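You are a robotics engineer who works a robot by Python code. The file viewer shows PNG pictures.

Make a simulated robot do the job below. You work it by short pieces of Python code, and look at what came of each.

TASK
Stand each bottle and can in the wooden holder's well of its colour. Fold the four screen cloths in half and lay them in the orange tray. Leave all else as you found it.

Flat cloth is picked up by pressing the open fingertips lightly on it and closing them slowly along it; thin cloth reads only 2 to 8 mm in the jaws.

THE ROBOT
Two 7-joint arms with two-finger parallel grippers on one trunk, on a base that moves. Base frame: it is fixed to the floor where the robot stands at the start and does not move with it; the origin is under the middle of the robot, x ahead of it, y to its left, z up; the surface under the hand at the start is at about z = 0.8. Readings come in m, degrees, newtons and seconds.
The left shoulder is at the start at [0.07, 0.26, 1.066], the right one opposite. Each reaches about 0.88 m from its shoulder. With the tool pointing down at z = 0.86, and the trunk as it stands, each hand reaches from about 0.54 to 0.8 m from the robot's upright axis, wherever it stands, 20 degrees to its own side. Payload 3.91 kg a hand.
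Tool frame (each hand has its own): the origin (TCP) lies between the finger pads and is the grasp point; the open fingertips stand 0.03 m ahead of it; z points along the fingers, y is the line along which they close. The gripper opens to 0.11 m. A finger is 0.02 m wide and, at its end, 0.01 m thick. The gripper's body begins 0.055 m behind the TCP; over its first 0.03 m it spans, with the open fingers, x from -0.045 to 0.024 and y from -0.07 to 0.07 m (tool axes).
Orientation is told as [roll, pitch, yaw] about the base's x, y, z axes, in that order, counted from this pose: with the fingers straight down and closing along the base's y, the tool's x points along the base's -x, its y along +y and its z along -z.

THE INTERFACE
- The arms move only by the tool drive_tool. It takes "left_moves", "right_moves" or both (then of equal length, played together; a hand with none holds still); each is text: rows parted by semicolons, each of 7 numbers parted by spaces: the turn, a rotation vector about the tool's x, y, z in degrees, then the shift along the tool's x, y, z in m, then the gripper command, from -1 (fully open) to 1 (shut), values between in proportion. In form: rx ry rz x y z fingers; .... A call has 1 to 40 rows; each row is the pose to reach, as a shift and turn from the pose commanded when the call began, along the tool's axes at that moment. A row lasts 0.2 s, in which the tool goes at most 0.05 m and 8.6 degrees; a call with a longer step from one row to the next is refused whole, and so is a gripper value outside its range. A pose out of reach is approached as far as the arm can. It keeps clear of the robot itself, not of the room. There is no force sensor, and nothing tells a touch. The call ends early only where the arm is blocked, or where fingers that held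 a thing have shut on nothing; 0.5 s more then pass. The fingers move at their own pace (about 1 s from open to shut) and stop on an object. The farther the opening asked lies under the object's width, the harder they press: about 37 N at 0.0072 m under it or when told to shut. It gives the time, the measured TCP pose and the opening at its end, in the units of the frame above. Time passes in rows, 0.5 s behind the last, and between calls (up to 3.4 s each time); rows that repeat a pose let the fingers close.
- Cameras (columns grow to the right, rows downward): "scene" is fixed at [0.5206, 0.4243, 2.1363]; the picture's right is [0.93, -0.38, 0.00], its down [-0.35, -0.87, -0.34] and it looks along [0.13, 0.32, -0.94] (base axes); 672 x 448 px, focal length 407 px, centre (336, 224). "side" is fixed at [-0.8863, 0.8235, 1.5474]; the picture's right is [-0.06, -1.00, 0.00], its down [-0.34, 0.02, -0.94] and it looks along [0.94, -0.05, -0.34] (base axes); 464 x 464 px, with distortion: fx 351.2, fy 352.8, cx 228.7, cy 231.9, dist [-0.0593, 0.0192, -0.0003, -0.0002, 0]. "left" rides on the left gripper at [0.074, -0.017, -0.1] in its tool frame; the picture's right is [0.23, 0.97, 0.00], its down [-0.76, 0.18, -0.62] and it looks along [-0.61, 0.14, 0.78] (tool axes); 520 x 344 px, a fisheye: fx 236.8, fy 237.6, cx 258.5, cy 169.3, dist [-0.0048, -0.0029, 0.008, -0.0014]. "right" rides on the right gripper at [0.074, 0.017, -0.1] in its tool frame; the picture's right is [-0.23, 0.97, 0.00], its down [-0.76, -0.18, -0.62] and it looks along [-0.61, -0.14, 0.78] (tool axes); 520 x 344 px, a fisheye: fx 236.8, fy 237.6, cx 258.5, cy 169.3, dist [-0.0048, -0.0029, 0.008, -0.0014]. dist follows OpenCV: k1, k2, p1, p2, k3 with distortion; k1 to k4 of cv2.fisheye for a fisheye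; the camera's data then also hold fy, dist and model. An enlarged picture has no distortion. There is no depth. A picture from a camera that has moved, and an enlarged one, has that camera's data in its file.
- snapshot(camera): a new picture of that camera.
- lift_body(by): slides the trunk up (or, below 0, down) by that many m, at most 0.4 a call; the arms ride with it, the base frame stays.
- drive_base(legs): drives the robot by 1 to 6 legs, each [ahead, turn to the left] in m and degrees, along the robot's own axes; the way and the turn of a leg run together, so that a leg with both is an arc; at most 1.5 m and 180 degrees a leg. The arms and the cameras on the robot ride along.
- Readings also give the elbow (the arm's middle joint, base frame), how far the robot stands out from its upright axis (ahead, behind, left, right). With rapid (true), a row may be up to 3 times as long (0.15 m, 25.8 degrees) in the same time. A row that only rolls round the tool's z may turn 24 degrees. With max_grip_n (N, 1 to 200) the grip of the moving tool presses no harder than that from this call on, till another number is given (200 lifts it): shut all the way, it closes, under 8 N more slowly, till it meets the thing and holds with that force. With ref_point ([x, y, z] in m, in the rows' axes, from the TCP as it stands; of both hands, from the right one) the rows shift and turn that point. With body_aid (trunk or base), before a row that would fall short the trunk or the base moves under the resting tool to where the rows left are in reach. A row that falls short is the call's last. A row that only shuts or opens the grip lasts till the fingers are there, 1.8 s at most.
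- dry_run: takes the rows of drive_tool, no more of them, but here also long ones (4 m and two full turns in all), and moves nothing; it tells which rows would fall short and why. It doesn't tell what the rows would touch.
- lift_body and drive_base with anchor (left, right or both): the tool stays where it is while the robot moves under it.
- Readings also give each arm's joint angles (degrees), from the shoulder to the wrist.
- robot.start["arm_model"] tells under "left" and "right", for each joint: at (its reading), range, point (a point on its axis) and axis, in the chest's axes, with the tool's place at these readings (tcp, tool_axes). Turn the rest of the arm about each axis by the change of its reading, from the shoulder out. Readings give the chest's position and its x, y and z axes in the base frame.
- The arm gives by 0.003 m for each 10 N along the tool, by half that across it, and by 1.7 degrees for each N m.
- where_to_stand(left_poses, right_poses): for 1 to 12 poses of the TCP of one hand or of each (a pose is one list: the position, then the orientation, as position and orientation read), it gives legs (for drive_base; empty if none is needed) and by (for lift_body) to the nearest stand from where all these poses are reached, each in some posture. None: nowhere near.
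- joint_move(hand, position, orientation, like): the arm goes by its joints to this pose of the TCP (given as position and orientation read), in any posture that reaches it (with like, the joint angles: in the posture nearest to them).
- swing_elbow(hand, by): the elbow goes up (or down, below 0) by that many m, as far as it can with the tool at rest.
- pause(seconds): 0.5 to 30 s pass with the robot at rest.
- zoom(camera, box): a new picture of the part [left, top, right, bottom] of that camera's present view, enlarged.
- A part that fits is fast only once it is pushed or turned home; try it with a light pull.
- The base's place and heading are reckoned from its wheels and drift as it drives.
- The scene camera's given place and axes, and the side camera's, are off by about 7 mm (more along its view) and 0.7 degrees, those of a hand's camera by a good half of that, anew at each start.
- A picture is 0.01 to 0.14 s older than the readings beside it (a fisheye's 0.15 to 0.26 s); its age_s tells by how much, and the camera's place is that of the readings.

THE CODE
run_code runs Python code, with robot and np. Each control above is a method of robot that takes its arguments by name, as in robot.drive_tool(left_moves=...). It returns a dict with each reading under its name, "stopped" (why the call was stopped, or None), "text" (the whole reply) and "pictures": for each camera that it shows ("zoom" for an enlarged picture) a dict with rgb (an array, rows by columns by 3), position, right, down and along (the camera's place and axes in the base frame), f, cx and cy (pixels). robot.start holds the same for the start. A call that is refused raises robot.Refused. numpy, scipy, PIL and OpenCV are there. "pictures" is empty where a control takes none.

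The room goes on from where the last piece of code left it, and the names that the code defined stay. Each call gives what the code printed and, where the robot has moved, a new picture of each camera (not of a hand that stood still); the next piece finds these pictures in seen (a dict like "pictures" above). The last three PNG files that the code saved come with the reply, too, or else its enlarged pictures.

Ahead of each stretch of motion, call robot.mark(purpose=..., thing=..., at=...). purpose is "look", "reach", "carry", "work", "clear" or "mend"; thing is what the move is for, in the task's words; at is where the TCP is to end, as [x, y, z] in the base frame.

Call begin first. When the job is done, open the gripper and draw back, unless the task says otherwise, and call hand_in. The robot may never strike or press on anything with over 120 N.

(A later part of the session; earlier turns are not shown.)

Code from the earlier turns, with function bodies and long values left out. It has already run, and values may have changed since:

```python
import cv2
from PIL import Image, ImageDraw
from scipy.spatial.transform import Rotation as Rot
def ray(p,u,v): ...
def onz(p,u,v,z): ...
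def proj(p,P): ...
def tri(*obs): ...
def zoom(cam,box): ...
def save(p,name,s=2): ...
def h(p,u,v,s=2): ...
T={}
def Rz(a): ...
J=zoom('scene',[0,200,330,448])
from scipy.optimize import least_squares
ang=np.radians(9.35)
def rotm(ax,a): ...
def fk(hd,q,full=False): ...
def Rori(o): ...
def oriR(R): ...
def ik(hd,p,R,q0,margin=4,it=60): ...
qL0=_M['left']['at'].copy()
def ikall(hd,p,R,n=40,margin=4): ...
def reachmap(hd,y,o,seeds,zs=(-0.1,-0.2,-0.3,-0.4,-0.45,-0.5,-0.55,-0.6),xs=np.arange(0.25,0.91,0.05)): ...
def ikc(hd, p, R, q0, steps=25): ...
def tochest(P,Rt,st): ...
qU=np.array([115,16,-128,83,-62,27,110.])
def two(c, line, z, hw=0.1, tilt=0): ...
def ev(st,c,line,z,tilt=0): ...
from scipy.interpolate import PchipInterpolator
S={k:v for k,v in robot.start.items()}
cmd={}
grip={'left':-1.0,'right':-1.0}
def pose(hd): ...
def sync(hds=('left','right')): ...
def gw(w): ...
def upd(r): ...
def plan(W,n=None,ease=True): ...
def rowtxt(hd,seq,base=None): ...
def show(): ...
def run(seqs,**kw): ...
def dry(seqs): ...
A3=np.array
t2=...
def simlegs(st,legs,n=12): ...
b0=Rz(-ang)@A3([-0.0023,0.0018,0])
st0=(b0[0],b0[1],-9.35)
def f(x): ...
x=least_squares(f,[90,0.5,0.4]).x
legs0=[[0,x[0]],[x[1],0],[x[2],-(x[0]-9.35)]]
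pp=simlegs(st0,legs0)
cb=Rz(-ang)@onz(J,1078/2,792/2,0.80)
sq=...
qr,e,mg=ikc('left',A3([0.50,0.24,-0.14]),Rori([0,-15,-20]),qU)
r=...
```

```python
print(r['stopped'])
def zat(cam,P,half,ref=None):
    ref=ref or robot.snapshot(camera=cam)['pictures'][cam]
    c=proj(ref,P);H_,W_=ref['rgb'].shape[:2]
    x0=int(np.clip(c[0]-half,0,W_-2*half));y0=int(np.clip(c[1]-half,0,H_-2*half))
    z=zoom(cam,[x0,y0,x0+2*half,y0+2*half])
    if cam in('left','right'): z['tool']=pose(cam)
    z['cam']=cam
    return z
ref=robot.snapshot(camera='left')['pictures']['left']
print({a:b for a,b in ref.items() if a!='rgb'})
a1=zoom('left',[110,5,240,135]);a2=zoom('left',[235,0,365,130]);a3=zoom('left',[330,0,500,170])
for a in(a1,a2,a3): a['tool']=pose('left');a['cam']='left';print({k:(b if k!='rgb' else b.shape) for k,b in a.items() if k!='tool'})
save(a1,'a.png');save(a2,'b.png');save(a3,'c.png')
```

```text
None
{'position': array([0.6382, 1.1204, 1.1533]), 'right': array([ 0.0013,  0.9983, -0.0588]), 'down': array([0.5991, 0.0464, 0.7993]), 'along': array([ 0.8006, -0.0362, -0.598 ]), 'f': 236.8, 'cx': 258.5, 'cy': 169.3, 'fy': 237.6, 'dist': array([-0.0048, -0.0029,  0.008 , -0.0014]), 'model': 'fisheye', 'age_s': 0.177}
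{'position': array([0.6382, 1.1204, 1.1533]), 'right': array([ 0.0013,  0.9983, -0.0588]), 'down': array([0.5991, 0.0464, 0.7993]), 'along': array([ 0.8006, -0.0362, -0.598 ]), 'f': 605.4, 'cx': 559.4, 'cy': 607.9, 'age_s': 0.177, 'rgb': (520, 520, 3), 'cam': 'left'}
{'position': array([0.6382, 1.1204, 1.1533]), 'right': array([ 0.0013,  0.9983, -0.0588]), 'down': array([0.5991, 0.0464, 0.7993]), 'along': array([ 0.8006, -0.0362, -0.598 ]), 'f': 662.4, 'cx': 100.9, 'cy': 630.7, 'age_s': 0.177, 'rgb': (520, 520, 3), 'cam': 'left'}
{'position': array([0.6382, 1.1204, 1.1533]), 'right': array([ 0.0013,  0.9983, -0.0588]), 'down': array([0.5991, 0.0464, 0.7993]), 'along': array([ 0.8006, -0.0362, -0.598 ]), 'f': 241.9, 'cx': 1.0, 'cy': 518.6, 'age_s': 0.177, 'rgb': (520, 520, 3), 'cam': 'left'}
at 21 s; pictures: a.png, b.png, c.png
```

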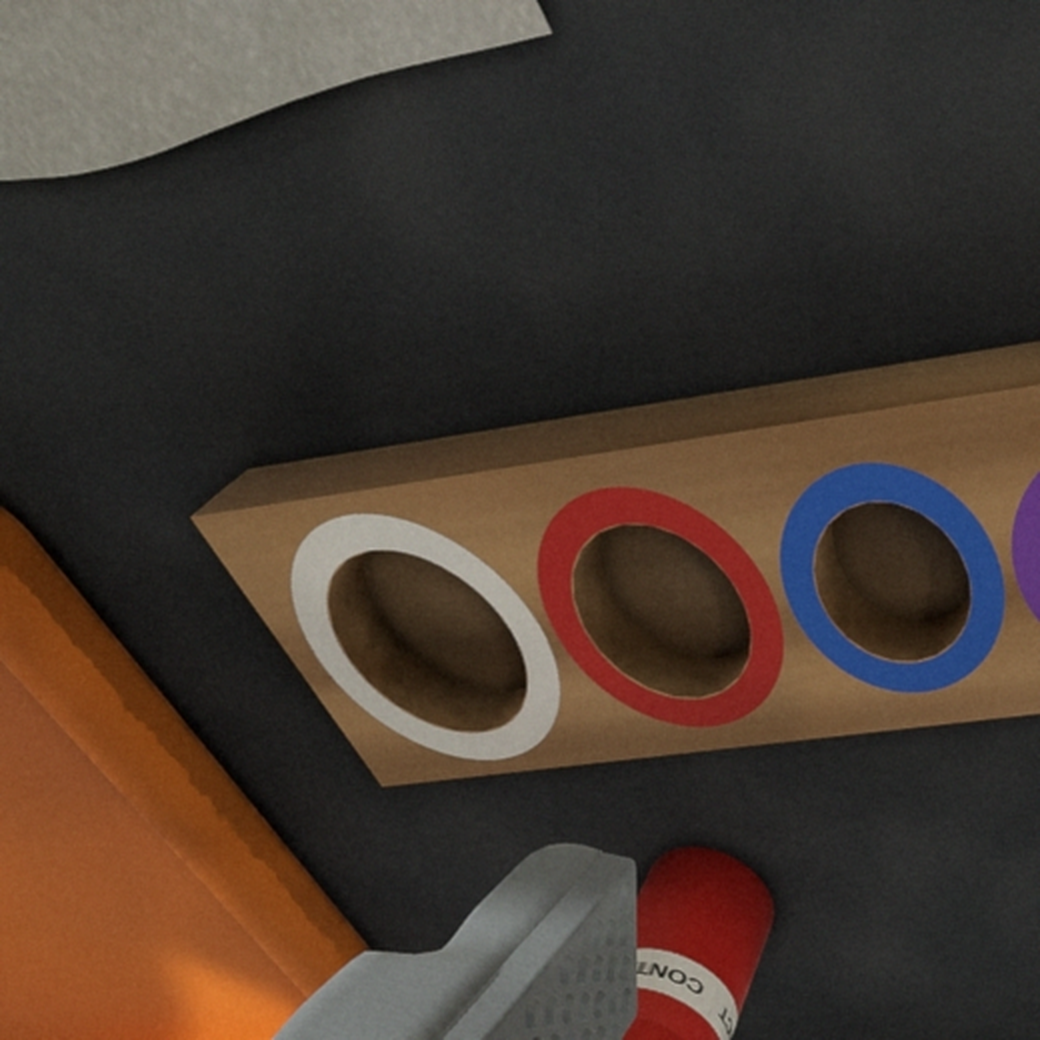

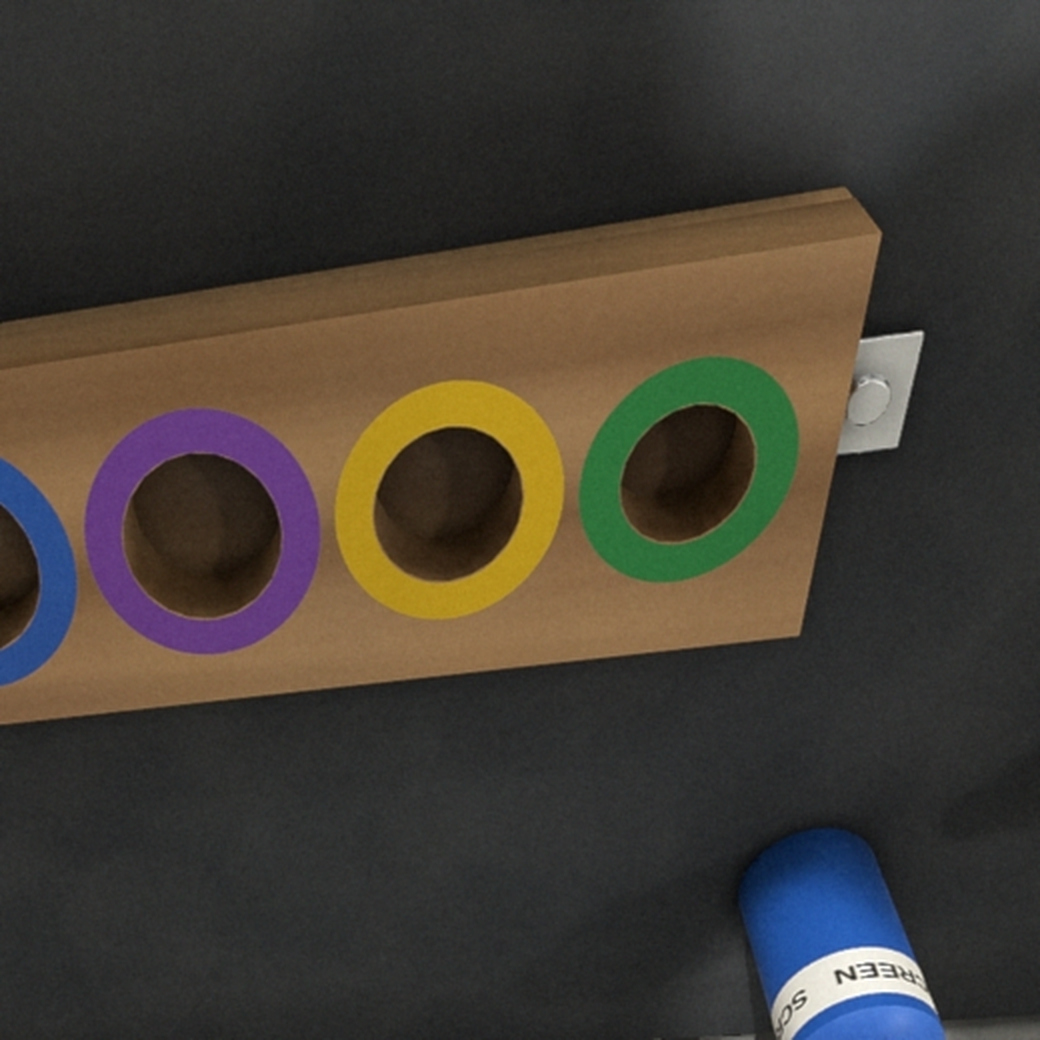

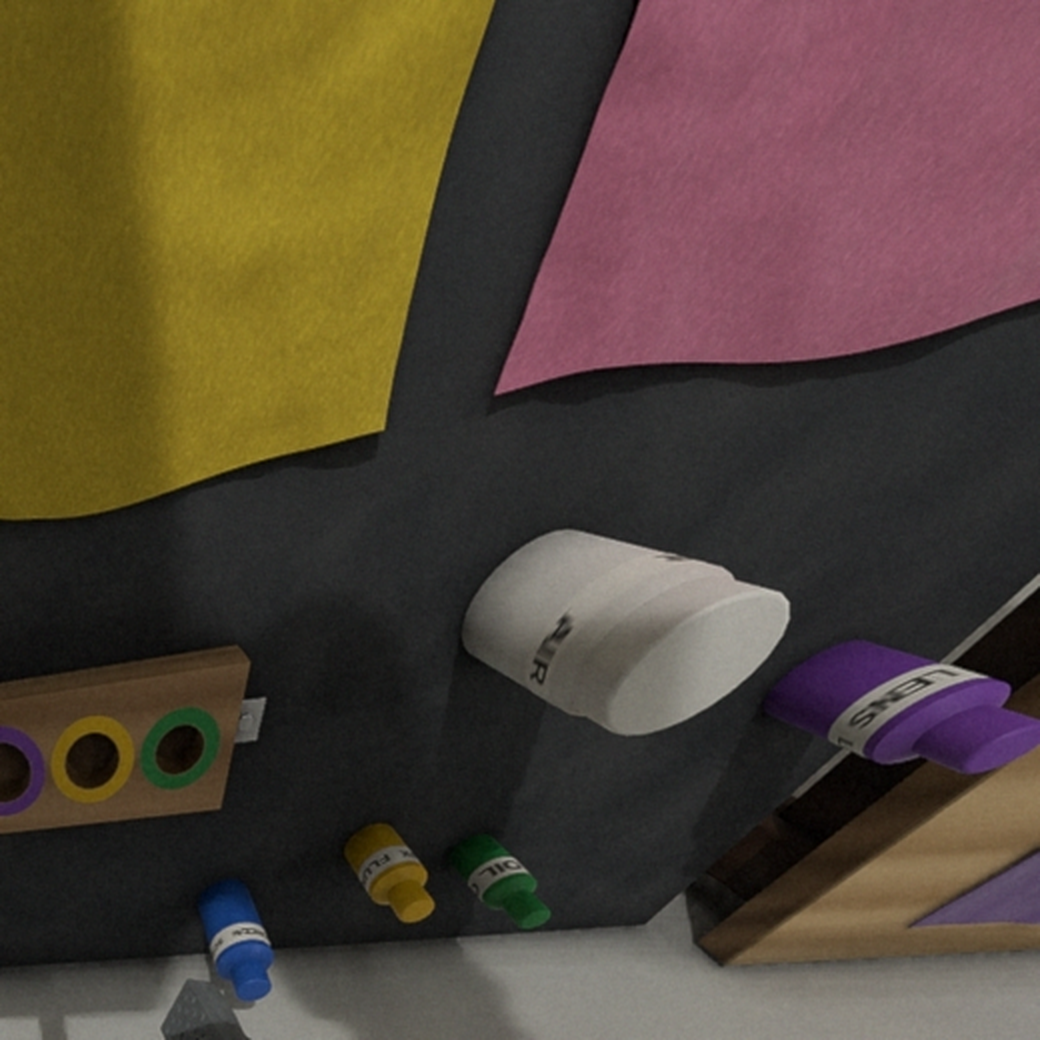

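```python
from scipy.ndimage import map_coordinates, gaussian_filter
CAL={'left':np.zeros(6),'right':np.zeros(6)}
def cc(p,cal=None):
    if 'tool' not in p: return p
    cal=CAL[p['cam']] if cal is None else cal
    Rt=p['tool'][1];dR=Rt@Rot.from_rotvec(cal[3:]).as_matrix()@Rt.T
    q=dict(p);q['position']=p['position']+Rt@cal[:3]
    for k in('right','down','along'): q[k]=dR@p[k]
    return q
def projN(p,P):
    r=np.atleast_2d(P)-p['position'];z=r@p['along'];return np.c_[p['cx']+p['f']*(r@p['right'])/z,p['cy']+p['f']*(r@p['down'])/z]
def raysN(p,uv):
    d=np.outer((uv[:,0]-p['cx'])/p['f'],p['right'])+np.outer((uv[:,1]-p['cy'])/p['f'],p['down'])+p['along'];return d/np.linalg.norm(d,axis=1)[:,None]
def onzN(p,uv,z):
    d=raysN(p,uv);return p['position']+d*((z-p['position'][2])/d[:,2])[:,None]
COL=['white','red','blue','purple','yellow','green']
def cmask(rgb,c):
    hsv=cv2.cvtColor(cv2.GaussianBlur(rgb,(3,3),0),cv2.COLOR_RGB2HSV).astype(int);Hh,Ss,Vv=hsv[...,0],hsv[...,1],hsv[...,2]
    if c=='white': return (Ss<50)&(Vv>95)
    if c=='red': return ((Hh<5)|(Hh>172))&(Ss>150)&(Vv>35)
    if c=='blue': return (Hh>100)&(Hh<120)&(Ss>130)&(Vv>35)
    if c=='purple': return (Hh>127)&(Hh<150)&(Ss>100)&(Vv>30)
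    if c=='yellow': return (Hh>19)&(Hh<30)&(Ss>175)&(Vv>45)
    if c=='green': return (Hh>55)&(Hh<80)&(Ss>110)&(Vv>25)
def sample(img,uv):
    return np.stack([map_coordinates(img[...,k],[uv[...,1],uv[...,0]],order=1,mode='nearest') for k in range(img.shape[2])],-1)
def edges(p,uv,nrm,Lpx,maskin,maskout=None):
    """along each normal find the place where maskin (inside) ends, refine on colour gradient"""
    img=gaussian_filter(p['rgb'].astype(float),(0.7,0.7,0));ts=np.arange(-Lpx,Lpx+0.01,0.25);Hh,Ww=img.shape[:2];out=[]
    mi=maskin.astype(float)[...,None];mo=None if maskout is None else maskout.astype(float)[...,None]
    for a,n in zip(uv,nrm):
        pts=a+ts[:,None]*n
        if pts.min()<2 or pts[:,0].max()>Ww-3 or pts[:,1].max()>Hh-3: continue
        m=sample(mi,pts)[:,0]>0.5;idx=[i for i in np.where(m[:-1]&~m[1:])[0] if 12<=i<len(ts)-13 and m[i-8:i].all() and not m[i+1:i+9].any()]
        if not idx: continue
        i=min(idx,key=lambda i:abs(ts[i]))
        if mo is not None and sample(mo,pts[i+10:i+13]).mean()<0.6: continue
        c=sample(img,pts[i-12:i+13]);ci,co=c[:3].mean(0),c[-3:].mean(0);dd=co-ci
        if np.linalg.norm(dd)<12: continue
        fr=np.clip((c-ci)@dd/(dd@dd),0,1);out.append(a+n*(ts[i+12]+0.125-fr.sum()*0.25))
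    return np.array(out).reshape(-1,2)
def woodmask(rgb):
    hsv=cv2.cvtColor(cv2.GaussianBlur(rgb,(3,3),0),cv2.COLOR_RGB2HSV).astype(int);return (hsv[...,0]>8)&(hsv[...,0]<21)&(hsv[...,1]>70)&(hsv[...,1]<190)
def ringpts(p,c,ctr,r,sign=1,Lmm=4):
    q=cc(p);th=np.linspace(0,2*np.pi,72,endpoint=False);e=np.c_[np.cos(th),np.sin(th),0*th]
    if (ctr-q['position'])@q['along']<0.03: return np.zeros((0,2))
    uv=projN(q,ctr+r*e);n=projN(q,ctr+(r+0.001*sign)*e)-uv;sc=np.linalg.norm(n,axis=1);n/=sc[:,None]
    return edges(p,uv,n,np.ceil(max(5,Lmm*np.median(sc)+3)),cmask(p['rgb'],c),woodmask(p['rgb']) if sign>0 else None)
def circfit(P):
    Am=np.c_[2*P[:,:2],np.ones(len(P))];s=np.linalg.lstsq(Am,(P[:,:2]**2).sum(1),rcond=None)[0];x=np.r_[s[:2],np.sqrt(s[2]+s[0]**2+s[1]**2)]
    f=lambda x:np.linalg.norm(P[:,:2]-x[:2],axis=1)-x[2];x=least_squares(f,x,loss='soft_l1',f_scale=2e-4).x;return x,np.std(f(x))
ZW=0.843
WELL={};RO={};RI={}
init={'white':(a1,425,637),'red':(a1,660,607),'blue':(a1,892,578),'purple':(a2,202,532),'yellow':(a2,449,500),'green':(a2,689,470)}
for c,ro in zip(COL,[0.036,0.033,0.030,0.028,0.026,0.024]):
    p,u_,v_=init[c];ctr=onz(p,u_/2,v_/2,ZW)
    uv=ringpts(p,c,ctr,ro);x,s=circfit(onzN(p,uv,ZW));WELL[c]=np.r_[x[:2],ZW];RO[c]=x[2]
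    uv2=ringpts(p,c,WELL[c],x[2]-0.009,-1);x2,s2=circfit(onzN(p,uv2,ZW));RI[c]=x2[2]
    print(c,len(uv),x,round(s*1000,2),len(uv2),x2,round(s2*1000,2),'fixed',T['w_'+c])
def rigid2(Aa,Bb):
    Aa=np.array(Aa)[:,:2];Bb=np.array(Bb)[:,:2];a=Aa-Aa.mean(0);b=Bb-Bb.mean(0);th=np.arctan2((a[:,0]*b[:,1]-a[:,1]*b[:,0]).sum(),(a*b).sum());Rm=Rz(th)
    t=np.r_[Bb.mean(0),0]-Rm@np.r_[Aa.mean(0),0];return Rm,t,np.degrees(th),np.linalg.norm(b)/np.linalg.norm(a)
Rm,tm,th,sc=rigid2([T['w_'+c] for c in COL],[WELL[c] for c in COL]);print(th,sc,tm)
for c in COL: print(c,Rm@T[c+'_top']+tm)
print('tops seen',[onz(a3,u_/2,v_/2,T[c+'_top'][2]) for c,u_,v_ in(('white',698,662),('blue',254,985),('yellow',416,906),('green',534,913))])
```

```text
white 53 [0.8092 0.9136 0.0339] 0.1 72 [0.809  0.9136 0.0252] 0.07 fixed [0.8063 0.9174 0.8433]
red 58 [0.7988 0.9813 0.0313] 0.07 72 [0.7989 0.9811 0.023 ] 0.17 fixed [0.7952 0.9868 0.843 ]
blue 41 [0.7893 1.0439 0.0284] 0.06 72 [0.7894 1.0437 0.0203] 0.12 fixed [0.784  1.0506 0.8441]
purple 62 [0.7805 1.1018 0.0266] 0.05 72 [0.7806 1.1017 0.0182] 0.09 fixed [0.7748 1.1099 0.8437]
yellow 72 [0.7722 1.156  0.0247] 0.06 65 [0.7723 1.1559 0.0162] 0.04 fixed [0.7657 1.1653 0.8439]
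green 44 [0.7647 1.2058 0.0222] 0.05 72 [0.7648 1.206  0.014 ] 0.12 fixed [0.7574 1.2159 0.8444]
-0.6465220898146439 0.9772378117661935 [-0.0069  0.0016  0.    ]
white [0.7002 1.3694 0.9244]
red [0.9157 0.9528 0.919 ]
blue [0.8884 1.2843 0.92  ]
purple [0.731  1.5492 0.906 ]
yellow [0.8347 1.3704 0.8956]
green [0.8376 1.4454 0.8953]
tops seen [array([0.6976, 1.3601, 0.9244]), array([0.8786, 1.2766, 0.92  ]), array([0.8286, 1.3604, 0.8956]), array([0.8309, 1.4324, 0.8953])]
at 21 s; pictures: none, as the robot has not moved
```

```python
VIEWS=[a1,a2]
ref=robot.snapshot(camera='left')['pictures']['left']
b_views={c:[] for c in COL}
for c,P in(('blue',[0.884,1.283,0.865]),('yellow',[0.832,1.368,0.855]),('green',[0.835,1.443,0.855]),('white',[0.70,1.367,0.865])):
    b_views[c].append(zat('left',P,40,ref))
b_views['red'].append(zat('left',[0.915,0.953,0.865],40,ref))
robot.mark(purpose='reach',thing='red can',at=[0.915,0.955,0.885])
OR=Rori([0,-15,-21])
run(plan({'left':[(A3([0.835,0.985,0.99]),OR,gw(0.075),0.04)]}));show()
ref=robot.snapshot(camera='left')['pictures']['left']
c1=zat('left',(WELL['white']+WELL['red'])/2,65,ref);c2=zat('left',(WELL['blue']+WELL['purple'])/2,65,ref);c3=zat('left',[0.915,0.953,0.865],75,ref);c4=zat('left',(WELL['green']+WELL['yellow'])/2,50,ref)
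save(c1,'a.png');save(c2,'b.png');save(c3,'c.png')
```

```text
left [0.8351, 0.9846, 0.9895] [0.0, -14.9, -21.0] w 0.0746 [109.0, 15.0, -116.2, 96.4, -58.0, 4.0, 143.7] err mm [ 0.1 -0.4 -0.5]
right [0.7232, 0.5792, 1.0908] [-0.1, 0.1, -82.6] w 0.0601 [135.1, 41.2, -124.3, 128.5, -68.0, 24.3, -98.1] err mm [ 0.4 -0.3 -0.3]
t 22.8 base [0.2702, 0.8146, 7.2] chest [0.2699, 0.8136, 1.2167] stopped None
at 23 s; pictures: scene, left, side, a.png, b.png, c.png
```

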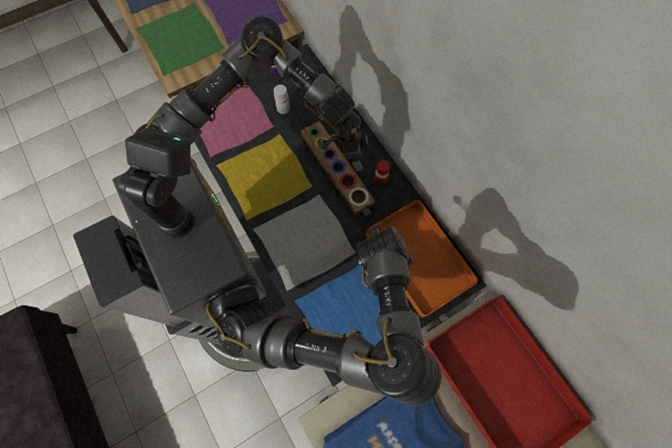

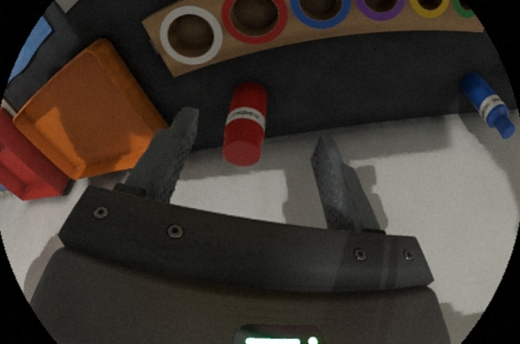

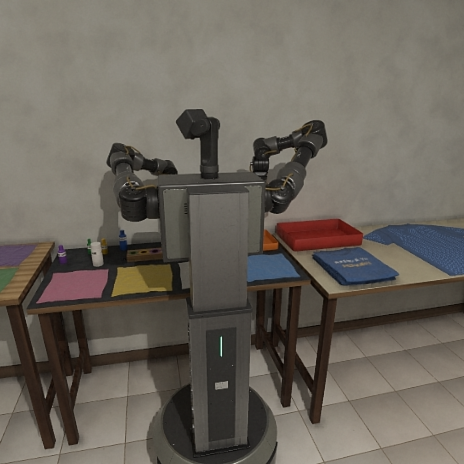

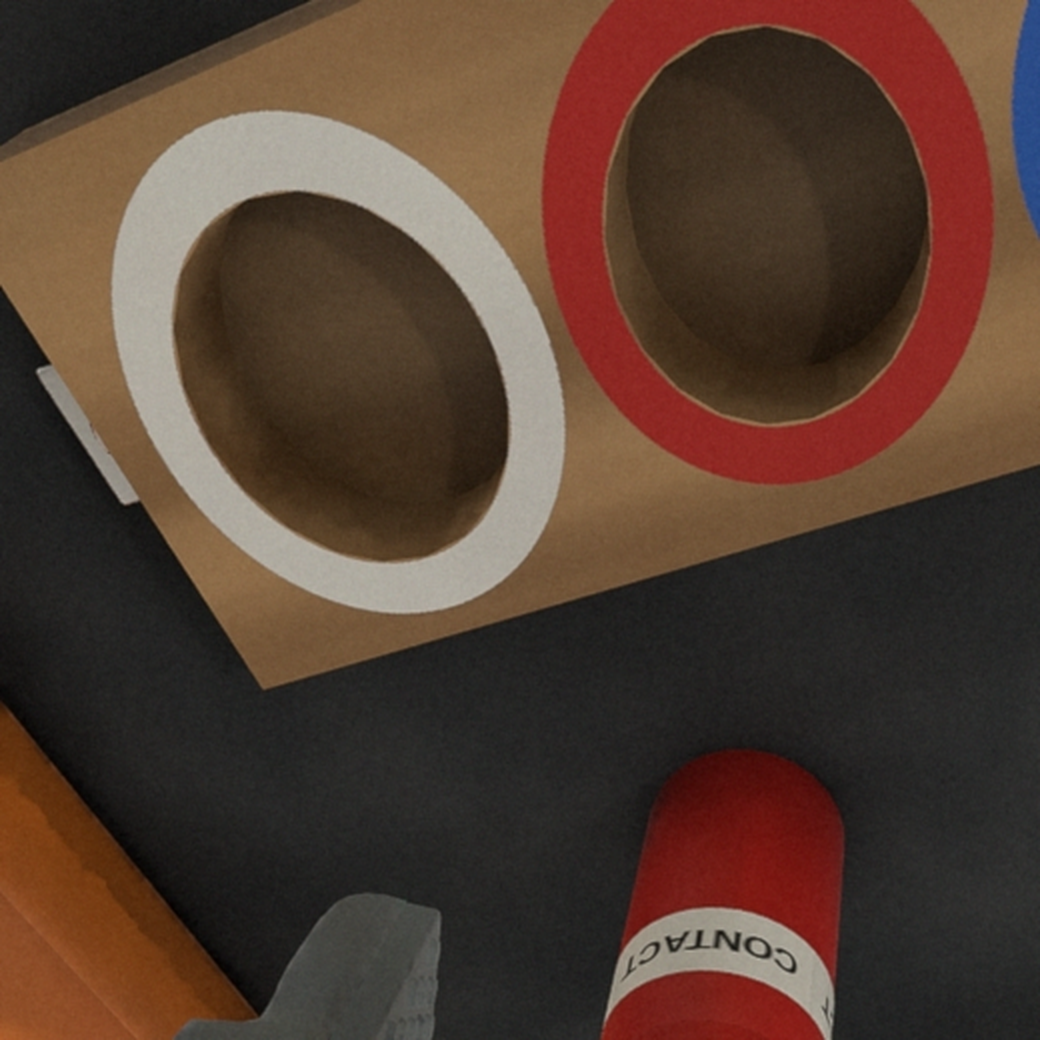

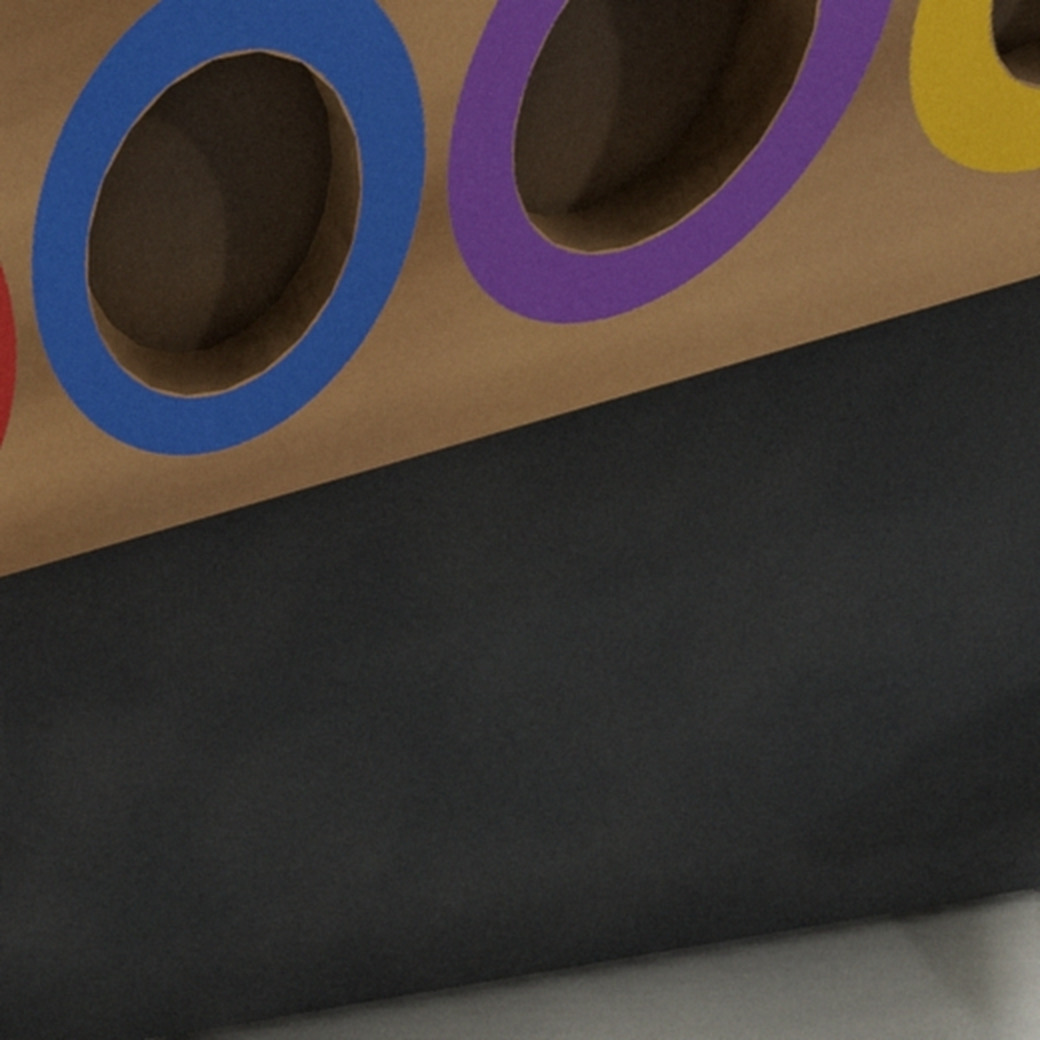

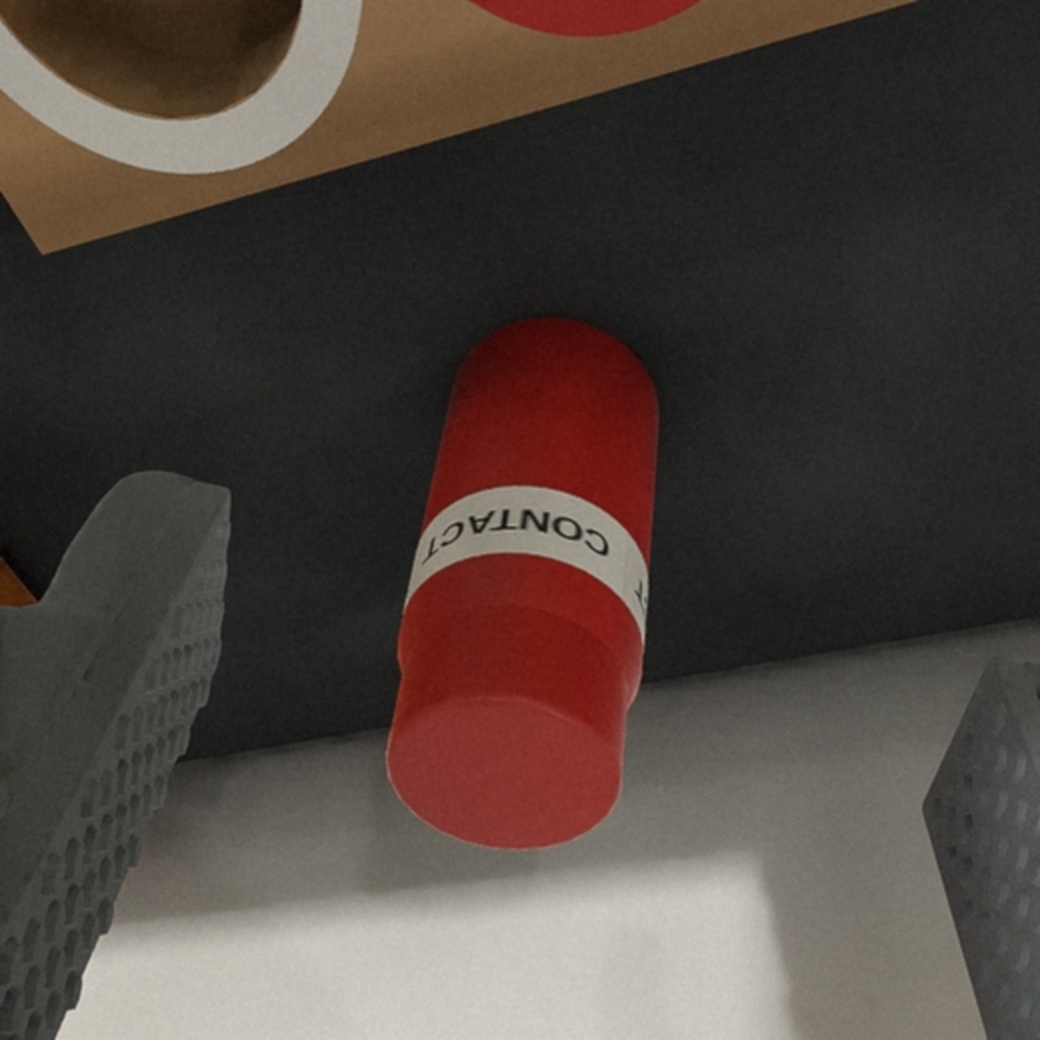

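```python
def tipviews(hd,half=30):
    p,R=pose(hd);w=S[hd+'_width'];ref=robot.snapshot(camera=hd)['pictures'][hd];out=[];ims=[]
    for s in(-1,1):
        z=zat(hd,p+R@A3([0,s*w/2,0.03]),half,ref);z['w']=w;out.append(z)
        im=Image.fromarray(np.clip(z['rgb']*1.8,0,255).astype(np.uint8));d=ImageDraw.Draw(im)
        for x in(0.01,-0.01):
            c=projN(cc(z),p+R@A3([x,s*w/2,0.03]))[0];d.ellipse([c[0]-2,c[1]-2,c[0]+2,c[1]+2],fill='red');print(hd,s,x,c)
        ims.append(np.array(im))
    return out,np.hstack(ims)
tL,im=tipviews('left');Image.fromarray(im).save('a.png')
tR,im=tipviews('right');Image.fromarray(im).save('b.png')
```

```text
left -1 0.01 [287.6596 165.4992]
left -1 -0.01 [269.7531 390.8662]
left 1 0.01 [300.4212 169.376 ]
left 1 -0.01 [209.2039 373.0335]
right -1 0.01 [232.1369 164.6087]
right -1 -0.01 [318.1108 373.0981]
right 1 0.01 [234.1303 155.3289]
right 1 -0.01 [260.4604 383.2304]
at 23 s; pictures: a.png, b.png
```

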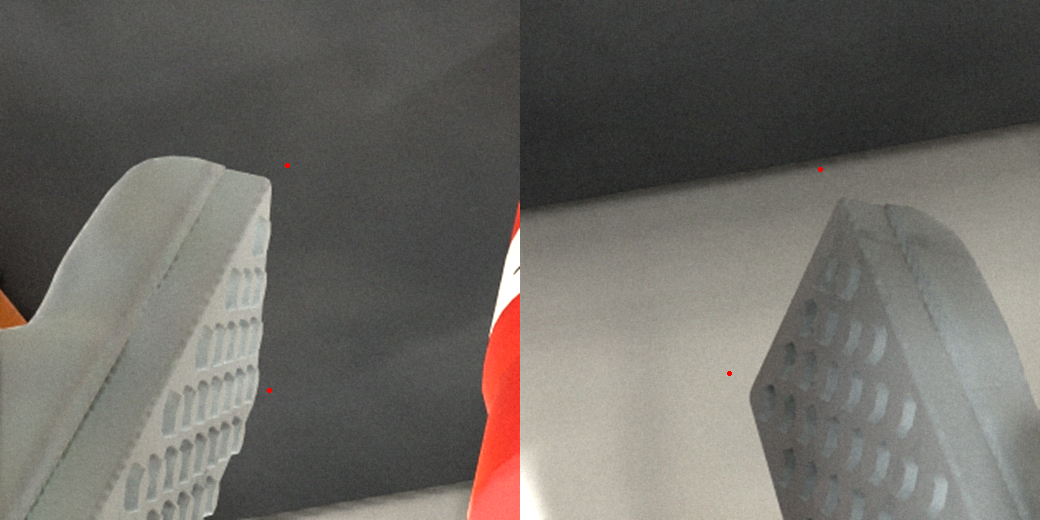

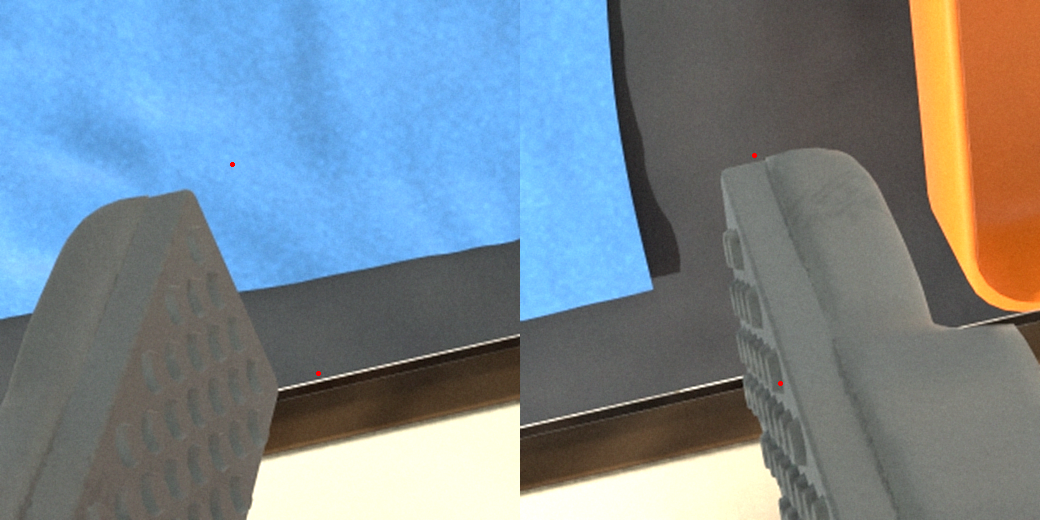

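```python
TIPS={'left':[(tL[0],0.01,-1,272,177),(tL[1],0.01,1,322,196),(tL[1],-0.01,1,228,397)],'right':[(tR[0],0.01,-1,190,188),(tR[0],-0.01,-1,279,390),(tR[1],0.01,1,201,168)]}
def tipres(hd,cal):
    out=[]
    for z,x,s,u_,v_ in TIPS[hd]:
        p,R=z['tool'];out+=list((projN(cc(z,cal),p+R@A3([x,s*(z['w']/2+0.0005),0.03]))[0]-[u_,v_])/6)
    return np.array(out)
CAL['right']=least_squares(lambda c:np.r_[tipres('right',c),c[:3]/0.0025,c[3:]/0.005],np.zeros(6),x_scale=1e-3).x;print('right',CAL['right'],tipres('right',CAL['right']))
VIEWS+=[c1,c2,c3,c4]
def stopkey(p): return tuple(np.round(p['tool'][0],4))
def jit(q,p,j):
    dR=Rot.from_rotvec(j[3:]).as_matrix();o=dict(q);o['position']=p['tool'][0]+j[:3]+dR@(q['position']-p['tool'][0])
    for k in('right','down','along'): o[k]=dR@q[k]
    return o
JIT={}
def cj(p):
    q=cc(p);j=JIT.get(stopkey(p)) if 'tool' in p else None
    return q if j is None else jit(q,p,j)
def BA(Lmm=4,verbose=True):
    global ZW
    obs=[]
    for p in VIEWS:
        for i,c in enumerate(COL):
            if c in p.get('skip',()): continue
            uv=ringpts(p,c,WELL[c],RO[c],1,Lmm)
            if len(uv)>=14: obs.append((p,i,uv))
    keys=sorted({stopkey(p) for p,_,_ in obs})
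    x0=np.r_[CAL['left'],ZW,np.ravel([[*WELL[c][:2],RO[c]] for c in COL]),np.zeros(6*len(keys))]
    def res(x,sep=False):
        out=[]
        for p,i,uv in obs:
            k=keys.index(stopkey(p));q=jit(cc(p,x[:6]),p,x[25+6*k:31+6*k]);P=onzN(q,uv,x[6]);w=x[7+3*i:10+3*i]
            out.append((np.linalg.norm(P[:,:2]-w[:2],axis=1)-w[2])/0.0003)
        if sep: return out
        J_=x[25:].reshape(-1,6)
        out=[np.sign(o)*np.sqrt(2*(np.sqrt(1+o*o)-1)) for o in out]
        return np.r_[np.concatenate(out),tipres('left',x[:6]),x[:3]/0.0025,x[3:6]/0.005,(J_[:,:3]/0.0005).ravel(),(J_[:,3:]/0.0015).ravel()]
    s=least_squares(res,x0,x_scale=1e-3);x=s.x;cov=np.linalg.inv(s.jac.T@s.jac)
    CAL['left']=x[:6];ZW=x[6]
    for i,c in enumerate(COL): WELL[c]=np.r_[x[7+3*i:9+3*i],ZW];RO[c]=x[9+3*i]
    for k,key in enumerate(keys): JIT[key]=x[25+6*k:31+6*k]
    if verbose:
        print('cal mm',x[:3]*1e3,'deg',np.degrees(x[3:6]),'ZW',round(ZW,4),'sd',np.sqrt(np.diag(cov))[:9]*1e3,'n',len(obs),'rms mm',0.3*np.std(np.concatenate(res(x,True))))
        for c in COL: print(c,WELL[c],round(RO[c],4))
        print('jit',[np.round(np.r_[JIT[k][:3]*1e3,np.degrees(JIT[k][3:])],2).tolist() for k in keys],'tips',tipres('left',CAL['left']))
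BA(6,False);BA(3)
```

```text
right [ 0.0004  0.0027  0.0006 -0.0024  0.0003  0.001 ] [-0.0276 -0.691   0.0225  0.0908  0.1899  0.5051]
cal mm [-0.7836  0.4847  3.3076] deg [ 0.3369  0.1834 -0.0551] ZW 0.8293 sd [0.5432 0.491  0.861  1.84   1.8558 3.1575 1.4676 1.1148 0.8814] n 15 rms mm 0.07214189321015137
white [0.8151 0.9049 0.8293] 0.0351
red [0.8042 0.9751 0.8293] 0.0324
blue [0.7942 1.0399 0.8293] 0.0293
purple [0.785  1.0996 0.8293] 0.0274
yellow [0.7763 1.1556 0.8293] 0.0254
green [0.7684 1.2069 0.8293] 0.0229
jit [[-0.07, 0.01, -0.21, -0.0, 0.06, 0.08], [0.08, -0.01, 0.21, -0.03, -0.03, -0.09]] tips [ 0.4765  0.2289 -0.1992 -0.6013 -0.3162  0.285 ]
at 23 s; pictures: none, as the robot has not moved
```

```python
ZT=0.799
Rm,tm,th,sc=rigid2([T['w_'+c] for c in COL],[WELL[c] for c in COL]);print(th,sc)
# x,y,r,rcap,H, body height fraction
BOT={c:dict(xy=(Rm@T[c+'_top']+tm)[:2],r=r_,rc=rc,H=H_) for c,r_,rc,H_ in zip(COL,[0.024,0.0215,0.019,0.017,0.0148,0.0125],[0.022,0.0195,0.0115,0.010,0.0085,0.0075],[0.112,0.106,0.107,0.093,0.083,0.082])}
def silpts(p,c,Bc,ax,r_,rc,H_,Lmm=3,parts=('side','bot','cap','top'),q=None,maskout=None):
    q=q or cj(p);o=q['position'];e1=o-Bc;e1=e1-ax*(e1@ax);dist=np.linalg.norm(e1);e1/=dist;e2=np.cross(ax,e1);m=cmask(p['rgb'],c);out={}
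    def go(P,N):
        uv=projN(q,P);n=projN(q,P+0.001*N)-uv
        return uv,n
    def srch(P,Tn,N):
        uv=projN(q,P);t=projN(q,P+0.001*Tn)-uv;n=np.c_[-t[:,1],t[:,0]];n/=np.linalg.norm(n,axis=1)[:,None];nn=projN(q,P+0.001*N)-uv;d=(n*nn).sum(1);n*=np.sign(d)[:,None]
        return edges(p,uv,n,np.ceil(Lmm*np.median(abs(d))+4),m,maskout)
    for nm,rr,hs in(('side',r_,np.linspace(0.004,0.62*H_,24)),('cap',rc,np.linspace(0.88*H_,0.97*H_,5))):
        if nm not in parts: continue
        a=np.arccos(rr/dist);L_=[]
        for s in(-1,1):
            N=np.cos(a)*e1+s*np.sin(a)*e2;L_.append(srch(Bc+rr*N+np.outer(hs,ax),np.tile(ax,(len(hs),1)),np.tile(N,(len(hs),1))))
        out[nm]=np.vstack(L_)
    for nm,rr,hh,ths in(('bot',r_,0,np.radians(np.linspace(-60,60,30))),('top',rc,H_,np.radians(np.linspace(105,255,30)))):
        if nm not in parts: continue
        N=np.outer(np.cos(ths),e1)+np.outer(np.sin(ths),e2);out[nm]=srch(Bc+hh*ax+rr*N,np.cross(ax,N),N)
    return out
def silres(q,pts,Bc,ax,r_,rc,H_):
    out=[];o=q['position']
    for nm,uv in pts.items():
        if not len(uv): continue
        d=raysN(q,uv)
        if nm in('side','cap'):
            n=np.cross(d,ax);n/=np.linalg.norm(n,axis=1)[:,None];out.append(abs(n@(o-Bc))-(r_ if nm=='side' else rc))
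        else:
            Cc=Bc+(0.0004 if nm=='bot' else H_-0.0004)*ax;P=o+d*(((Cc-o)@ax)/(d@ax))[:,None];out.append(np.linalg.norm(P-Cc,axis=1)-((r_ if nm=='bot' else rc)-0.0003))
    return np.concatenate(out) if out else np.zeros(0)
UP=A3([0,0,1.])
def fitbot(c,views,freez=False,Ls=(6,3,1.5),draw=None):
    b=BOT[c];zt=ZT
    for Lmm in Ls:
        ob=[(cj(p),silpts(p,c,np.r_[b['xy'],zt],UP,b['r'],b['rc'],b['H'],Lmm)) for p in views]
        x0=np.r_[b['xy'],b['r'],b['rc'],b['H'],zt]
        f=lambda x:np.r_[np.concatenate([silres(q,pt,A3([x[0],x[1],x[5]]),UP,*x[2:5]) for q,pt in ob])/3e-4,(x[:5]-x0[:5])/0.01,(x[5]-ZT)/(0.01 if freez else 1e-5)]
        s=least_squares(f,x0,loss='soft_l1',x_scale=1e-3);x=s.x;b.update(xy=x[:2],r=x[2],rc=x[3],H=x[4]);zt=x[5]
    print(c,x,'n',[{k:len(v) for k,v in pt.items()} for _,pt in ob],'med mm',round(0.3*np.median(abs(s.fun[:-6])),3))
    if draw:
        ims=[]
        for p,(q,pt) in zip(views,ob):
            im=Image.fromarray(p['rgb']);d=ImageDraw.Draw(im)
            for uv in pt.values():
                for a in uv: d.ellipse([a[0]-1,a[1]-1,a[0]+1,a[1]+1],fill='cyan')
            ims.append(np.array(im))
        Image.fromarray(np.hstack(ims[-3:])).save(draw)
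    return x
b_views['red']+=[c1,c3]
ref=robot.snapshot(camera='left')['pictures']['left']
b_views['blue'].append(zat('left',np.r_[BOT['blue']['xy'],0.85],36,ref))
fitbot('red',b_views['red'],True,draw='a.png');fitbot('blue',b_views['blue'],True,draw='b.png')
for c in('white','yellow','green'): fitbot(c,b_views[c],draw='c.png' if c=='white' else None)
for c in COL:
    p=a1 if c in COL[:3] else a2
    uv2=ringpts(p,c,WELL[c],RO[c]-0.0085,-1,2);x2,s2=circfit(onzN(cj(p),uv2,ZW));RI[c]=x2[2];print(c,'ring inner',round(RI[c],4),'bottle',round(BOT[c]['r'],4))
```

```text
-0.517799598402551 1.0102643188630382
red [0.9218 0.9489 0.0224 0.0197 0.1053 0.801 ] n [{'side': 24, 'cap': 5, 'bot': 30, 'top': 23}, {'side': 33, 'cap': 0, 'bot': 30, 'top': 0}, {'side': 34, 'cap': 10, 'bot': 30, 'top': 30}] med mm 0.102
blue [0.8936 1.2836 0.0194 0.0112 0.1056 0.8004] n [{'side': 33, 'cap': 10, 'bot': 30, 'top': 30}, {'side': 33, 'cap': 10, 'bot': 30, 'top': 8}] med mm 0.095
white [0.7027 1.3694 0.0251 0.023  0.1108 0.799 ] n [{'side': 33, 'cap': 10, 'bot': 18, 'top': 30}] med mm 0.059
yellow [0.8403 1.3719 0.0154 0.0091 0.0806 0.799 ] n [{'side': 29, 'cap': 10, 'bot': 30, 'top': 30}] med mm 0.093
green [0.8431 1.4479 0.0128 0.0074 0.0808 0.799 ] n [{'side': 27, 'cap': 10, 'bot': 16, 'top': 30}] med mm 0.135
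white ring inner 0.0261 bottle 0.0251
red ring inner 0.0237 bottle 0.0224
blue ring inner 0.0209 bottle 0.0194
purple ring inner 0.0187 bottle 0.017
yellow ring inner 0.0166 bottle 0.0154
green ring inner 0.0144 bottle 0.0128
at 23 s; pictures: a.png, b.png, c.png
```

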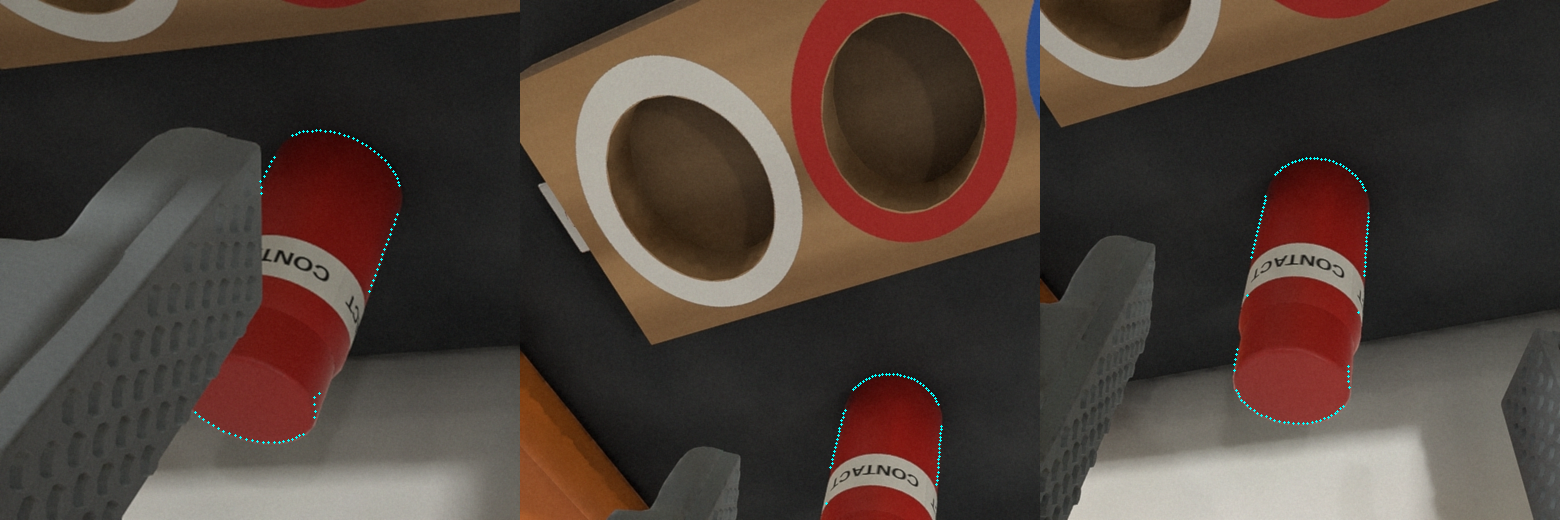

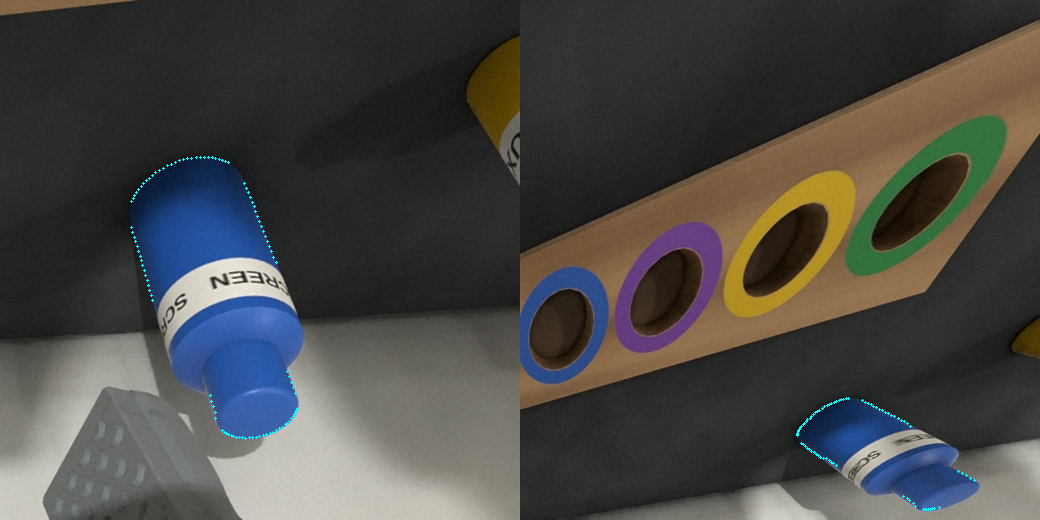

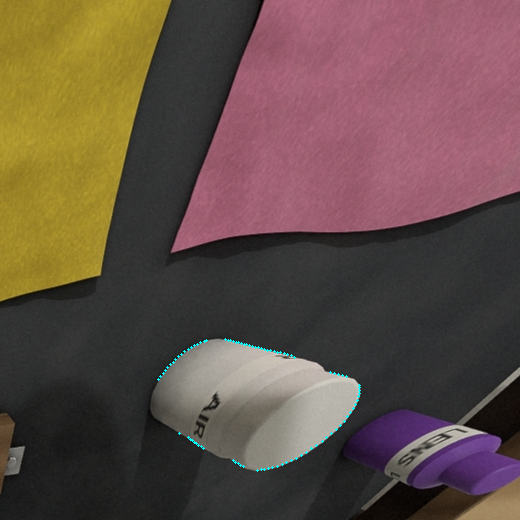

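```python
ZT=0.8005
def wellfloor(p,c,u_,v_):
    o,d=ray(cj(p),u_,v_);a=d[:2]@d[:2];b=2*d[:2]@(o-WELL[c])[:2];k=np.sum((o-WELL[c])[:2]**2)-(RI[c]-0.0004)**2;t=(-b+np.sqrt(b*b-4*a*k))/2/a;return (o+t*d)[2]
print('floor',wellfloor(c1,'red',790/2,365/2),wellfloor(c2,'blue',190/2,351/2),wellfloor(c2,'blue',328/2,180/2),wellfloor(c1,'red',627/2,180/2))
print('holder foot',tri((cj(a1),246/2,469/2),(cj(c1),20/2,131/2)))
x=fitbot('red',b_views['red'])
GH={'red':0.075,'white':0.079,'blue':0.074,'purple':0.067,'yellow':0.060,'green':0.060}
def grasp_pose(c): return np.r_[BOT[c]['xy'],ZT+GH[c]]
def back(R,d,up): 
    hx=R[:,0].copy();hx[2]=0;return hx/np.linalg.norm(hx)*d+UP*up
Pg=grasp_pose('red')
robot.mark(purpose='reach',thing='red can',at=Pg.tolist())
sq=plan({'left':[(Pg+back(OR,0.028,0.055),OR,gw(0.07),0.04),(Pg,OR,gw(0.066),0.025)]})
sq['left'].append((Pg,OR,1.0))
run(sq,max_grip_n=15);show()
g1=zat('left',np.r_[BOT['red']['xy'],ZT+0.03],70);save(g1,'a.png')
```

```text
floor 0.8063343652918114 0.8068785859154398 0.8062417938105867 0.8065930466516127
holder foot (array([0.7823, 0.8557, 0.7993]), [0.0001, 0.0001])
red [0.9221 0.9488 0.0224 0.0197 0.1055 0.8005] n [{'side': 24, 'cap': 5, 'bot': 30, 'top': 23}, {'side': 33, 'cap': 0, 'bot': 30, 'top': 0}, {'side': 34, 'cap': 10, 'bot': 30, 'top': 30}] med mm 0.106
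left [0.9227, 0.9488, 0.8759] [-0.1, -15.0, -21.0] w 0.0444 [93.7, 0.7, -122.4, 62.0, -50.1, 8.7, 129.2] err mm [ 0.6 -0.   0.4]
right [0.7231, 0.579, 1.0908] [-0.1, 0.1, -82.6] w 0.0601 [135.1, 41.2, -124.3, 128.5, -68.0, 24.2, -98.1] err mm [ 0.3 -0.5 -0.3]
t 26.4 base [0.2703, 0.8146, 7.2] chest [0.2698, 0.8135, 1.2171] stopped None
at 26 s; pictures: scene, left, side, a.png
```

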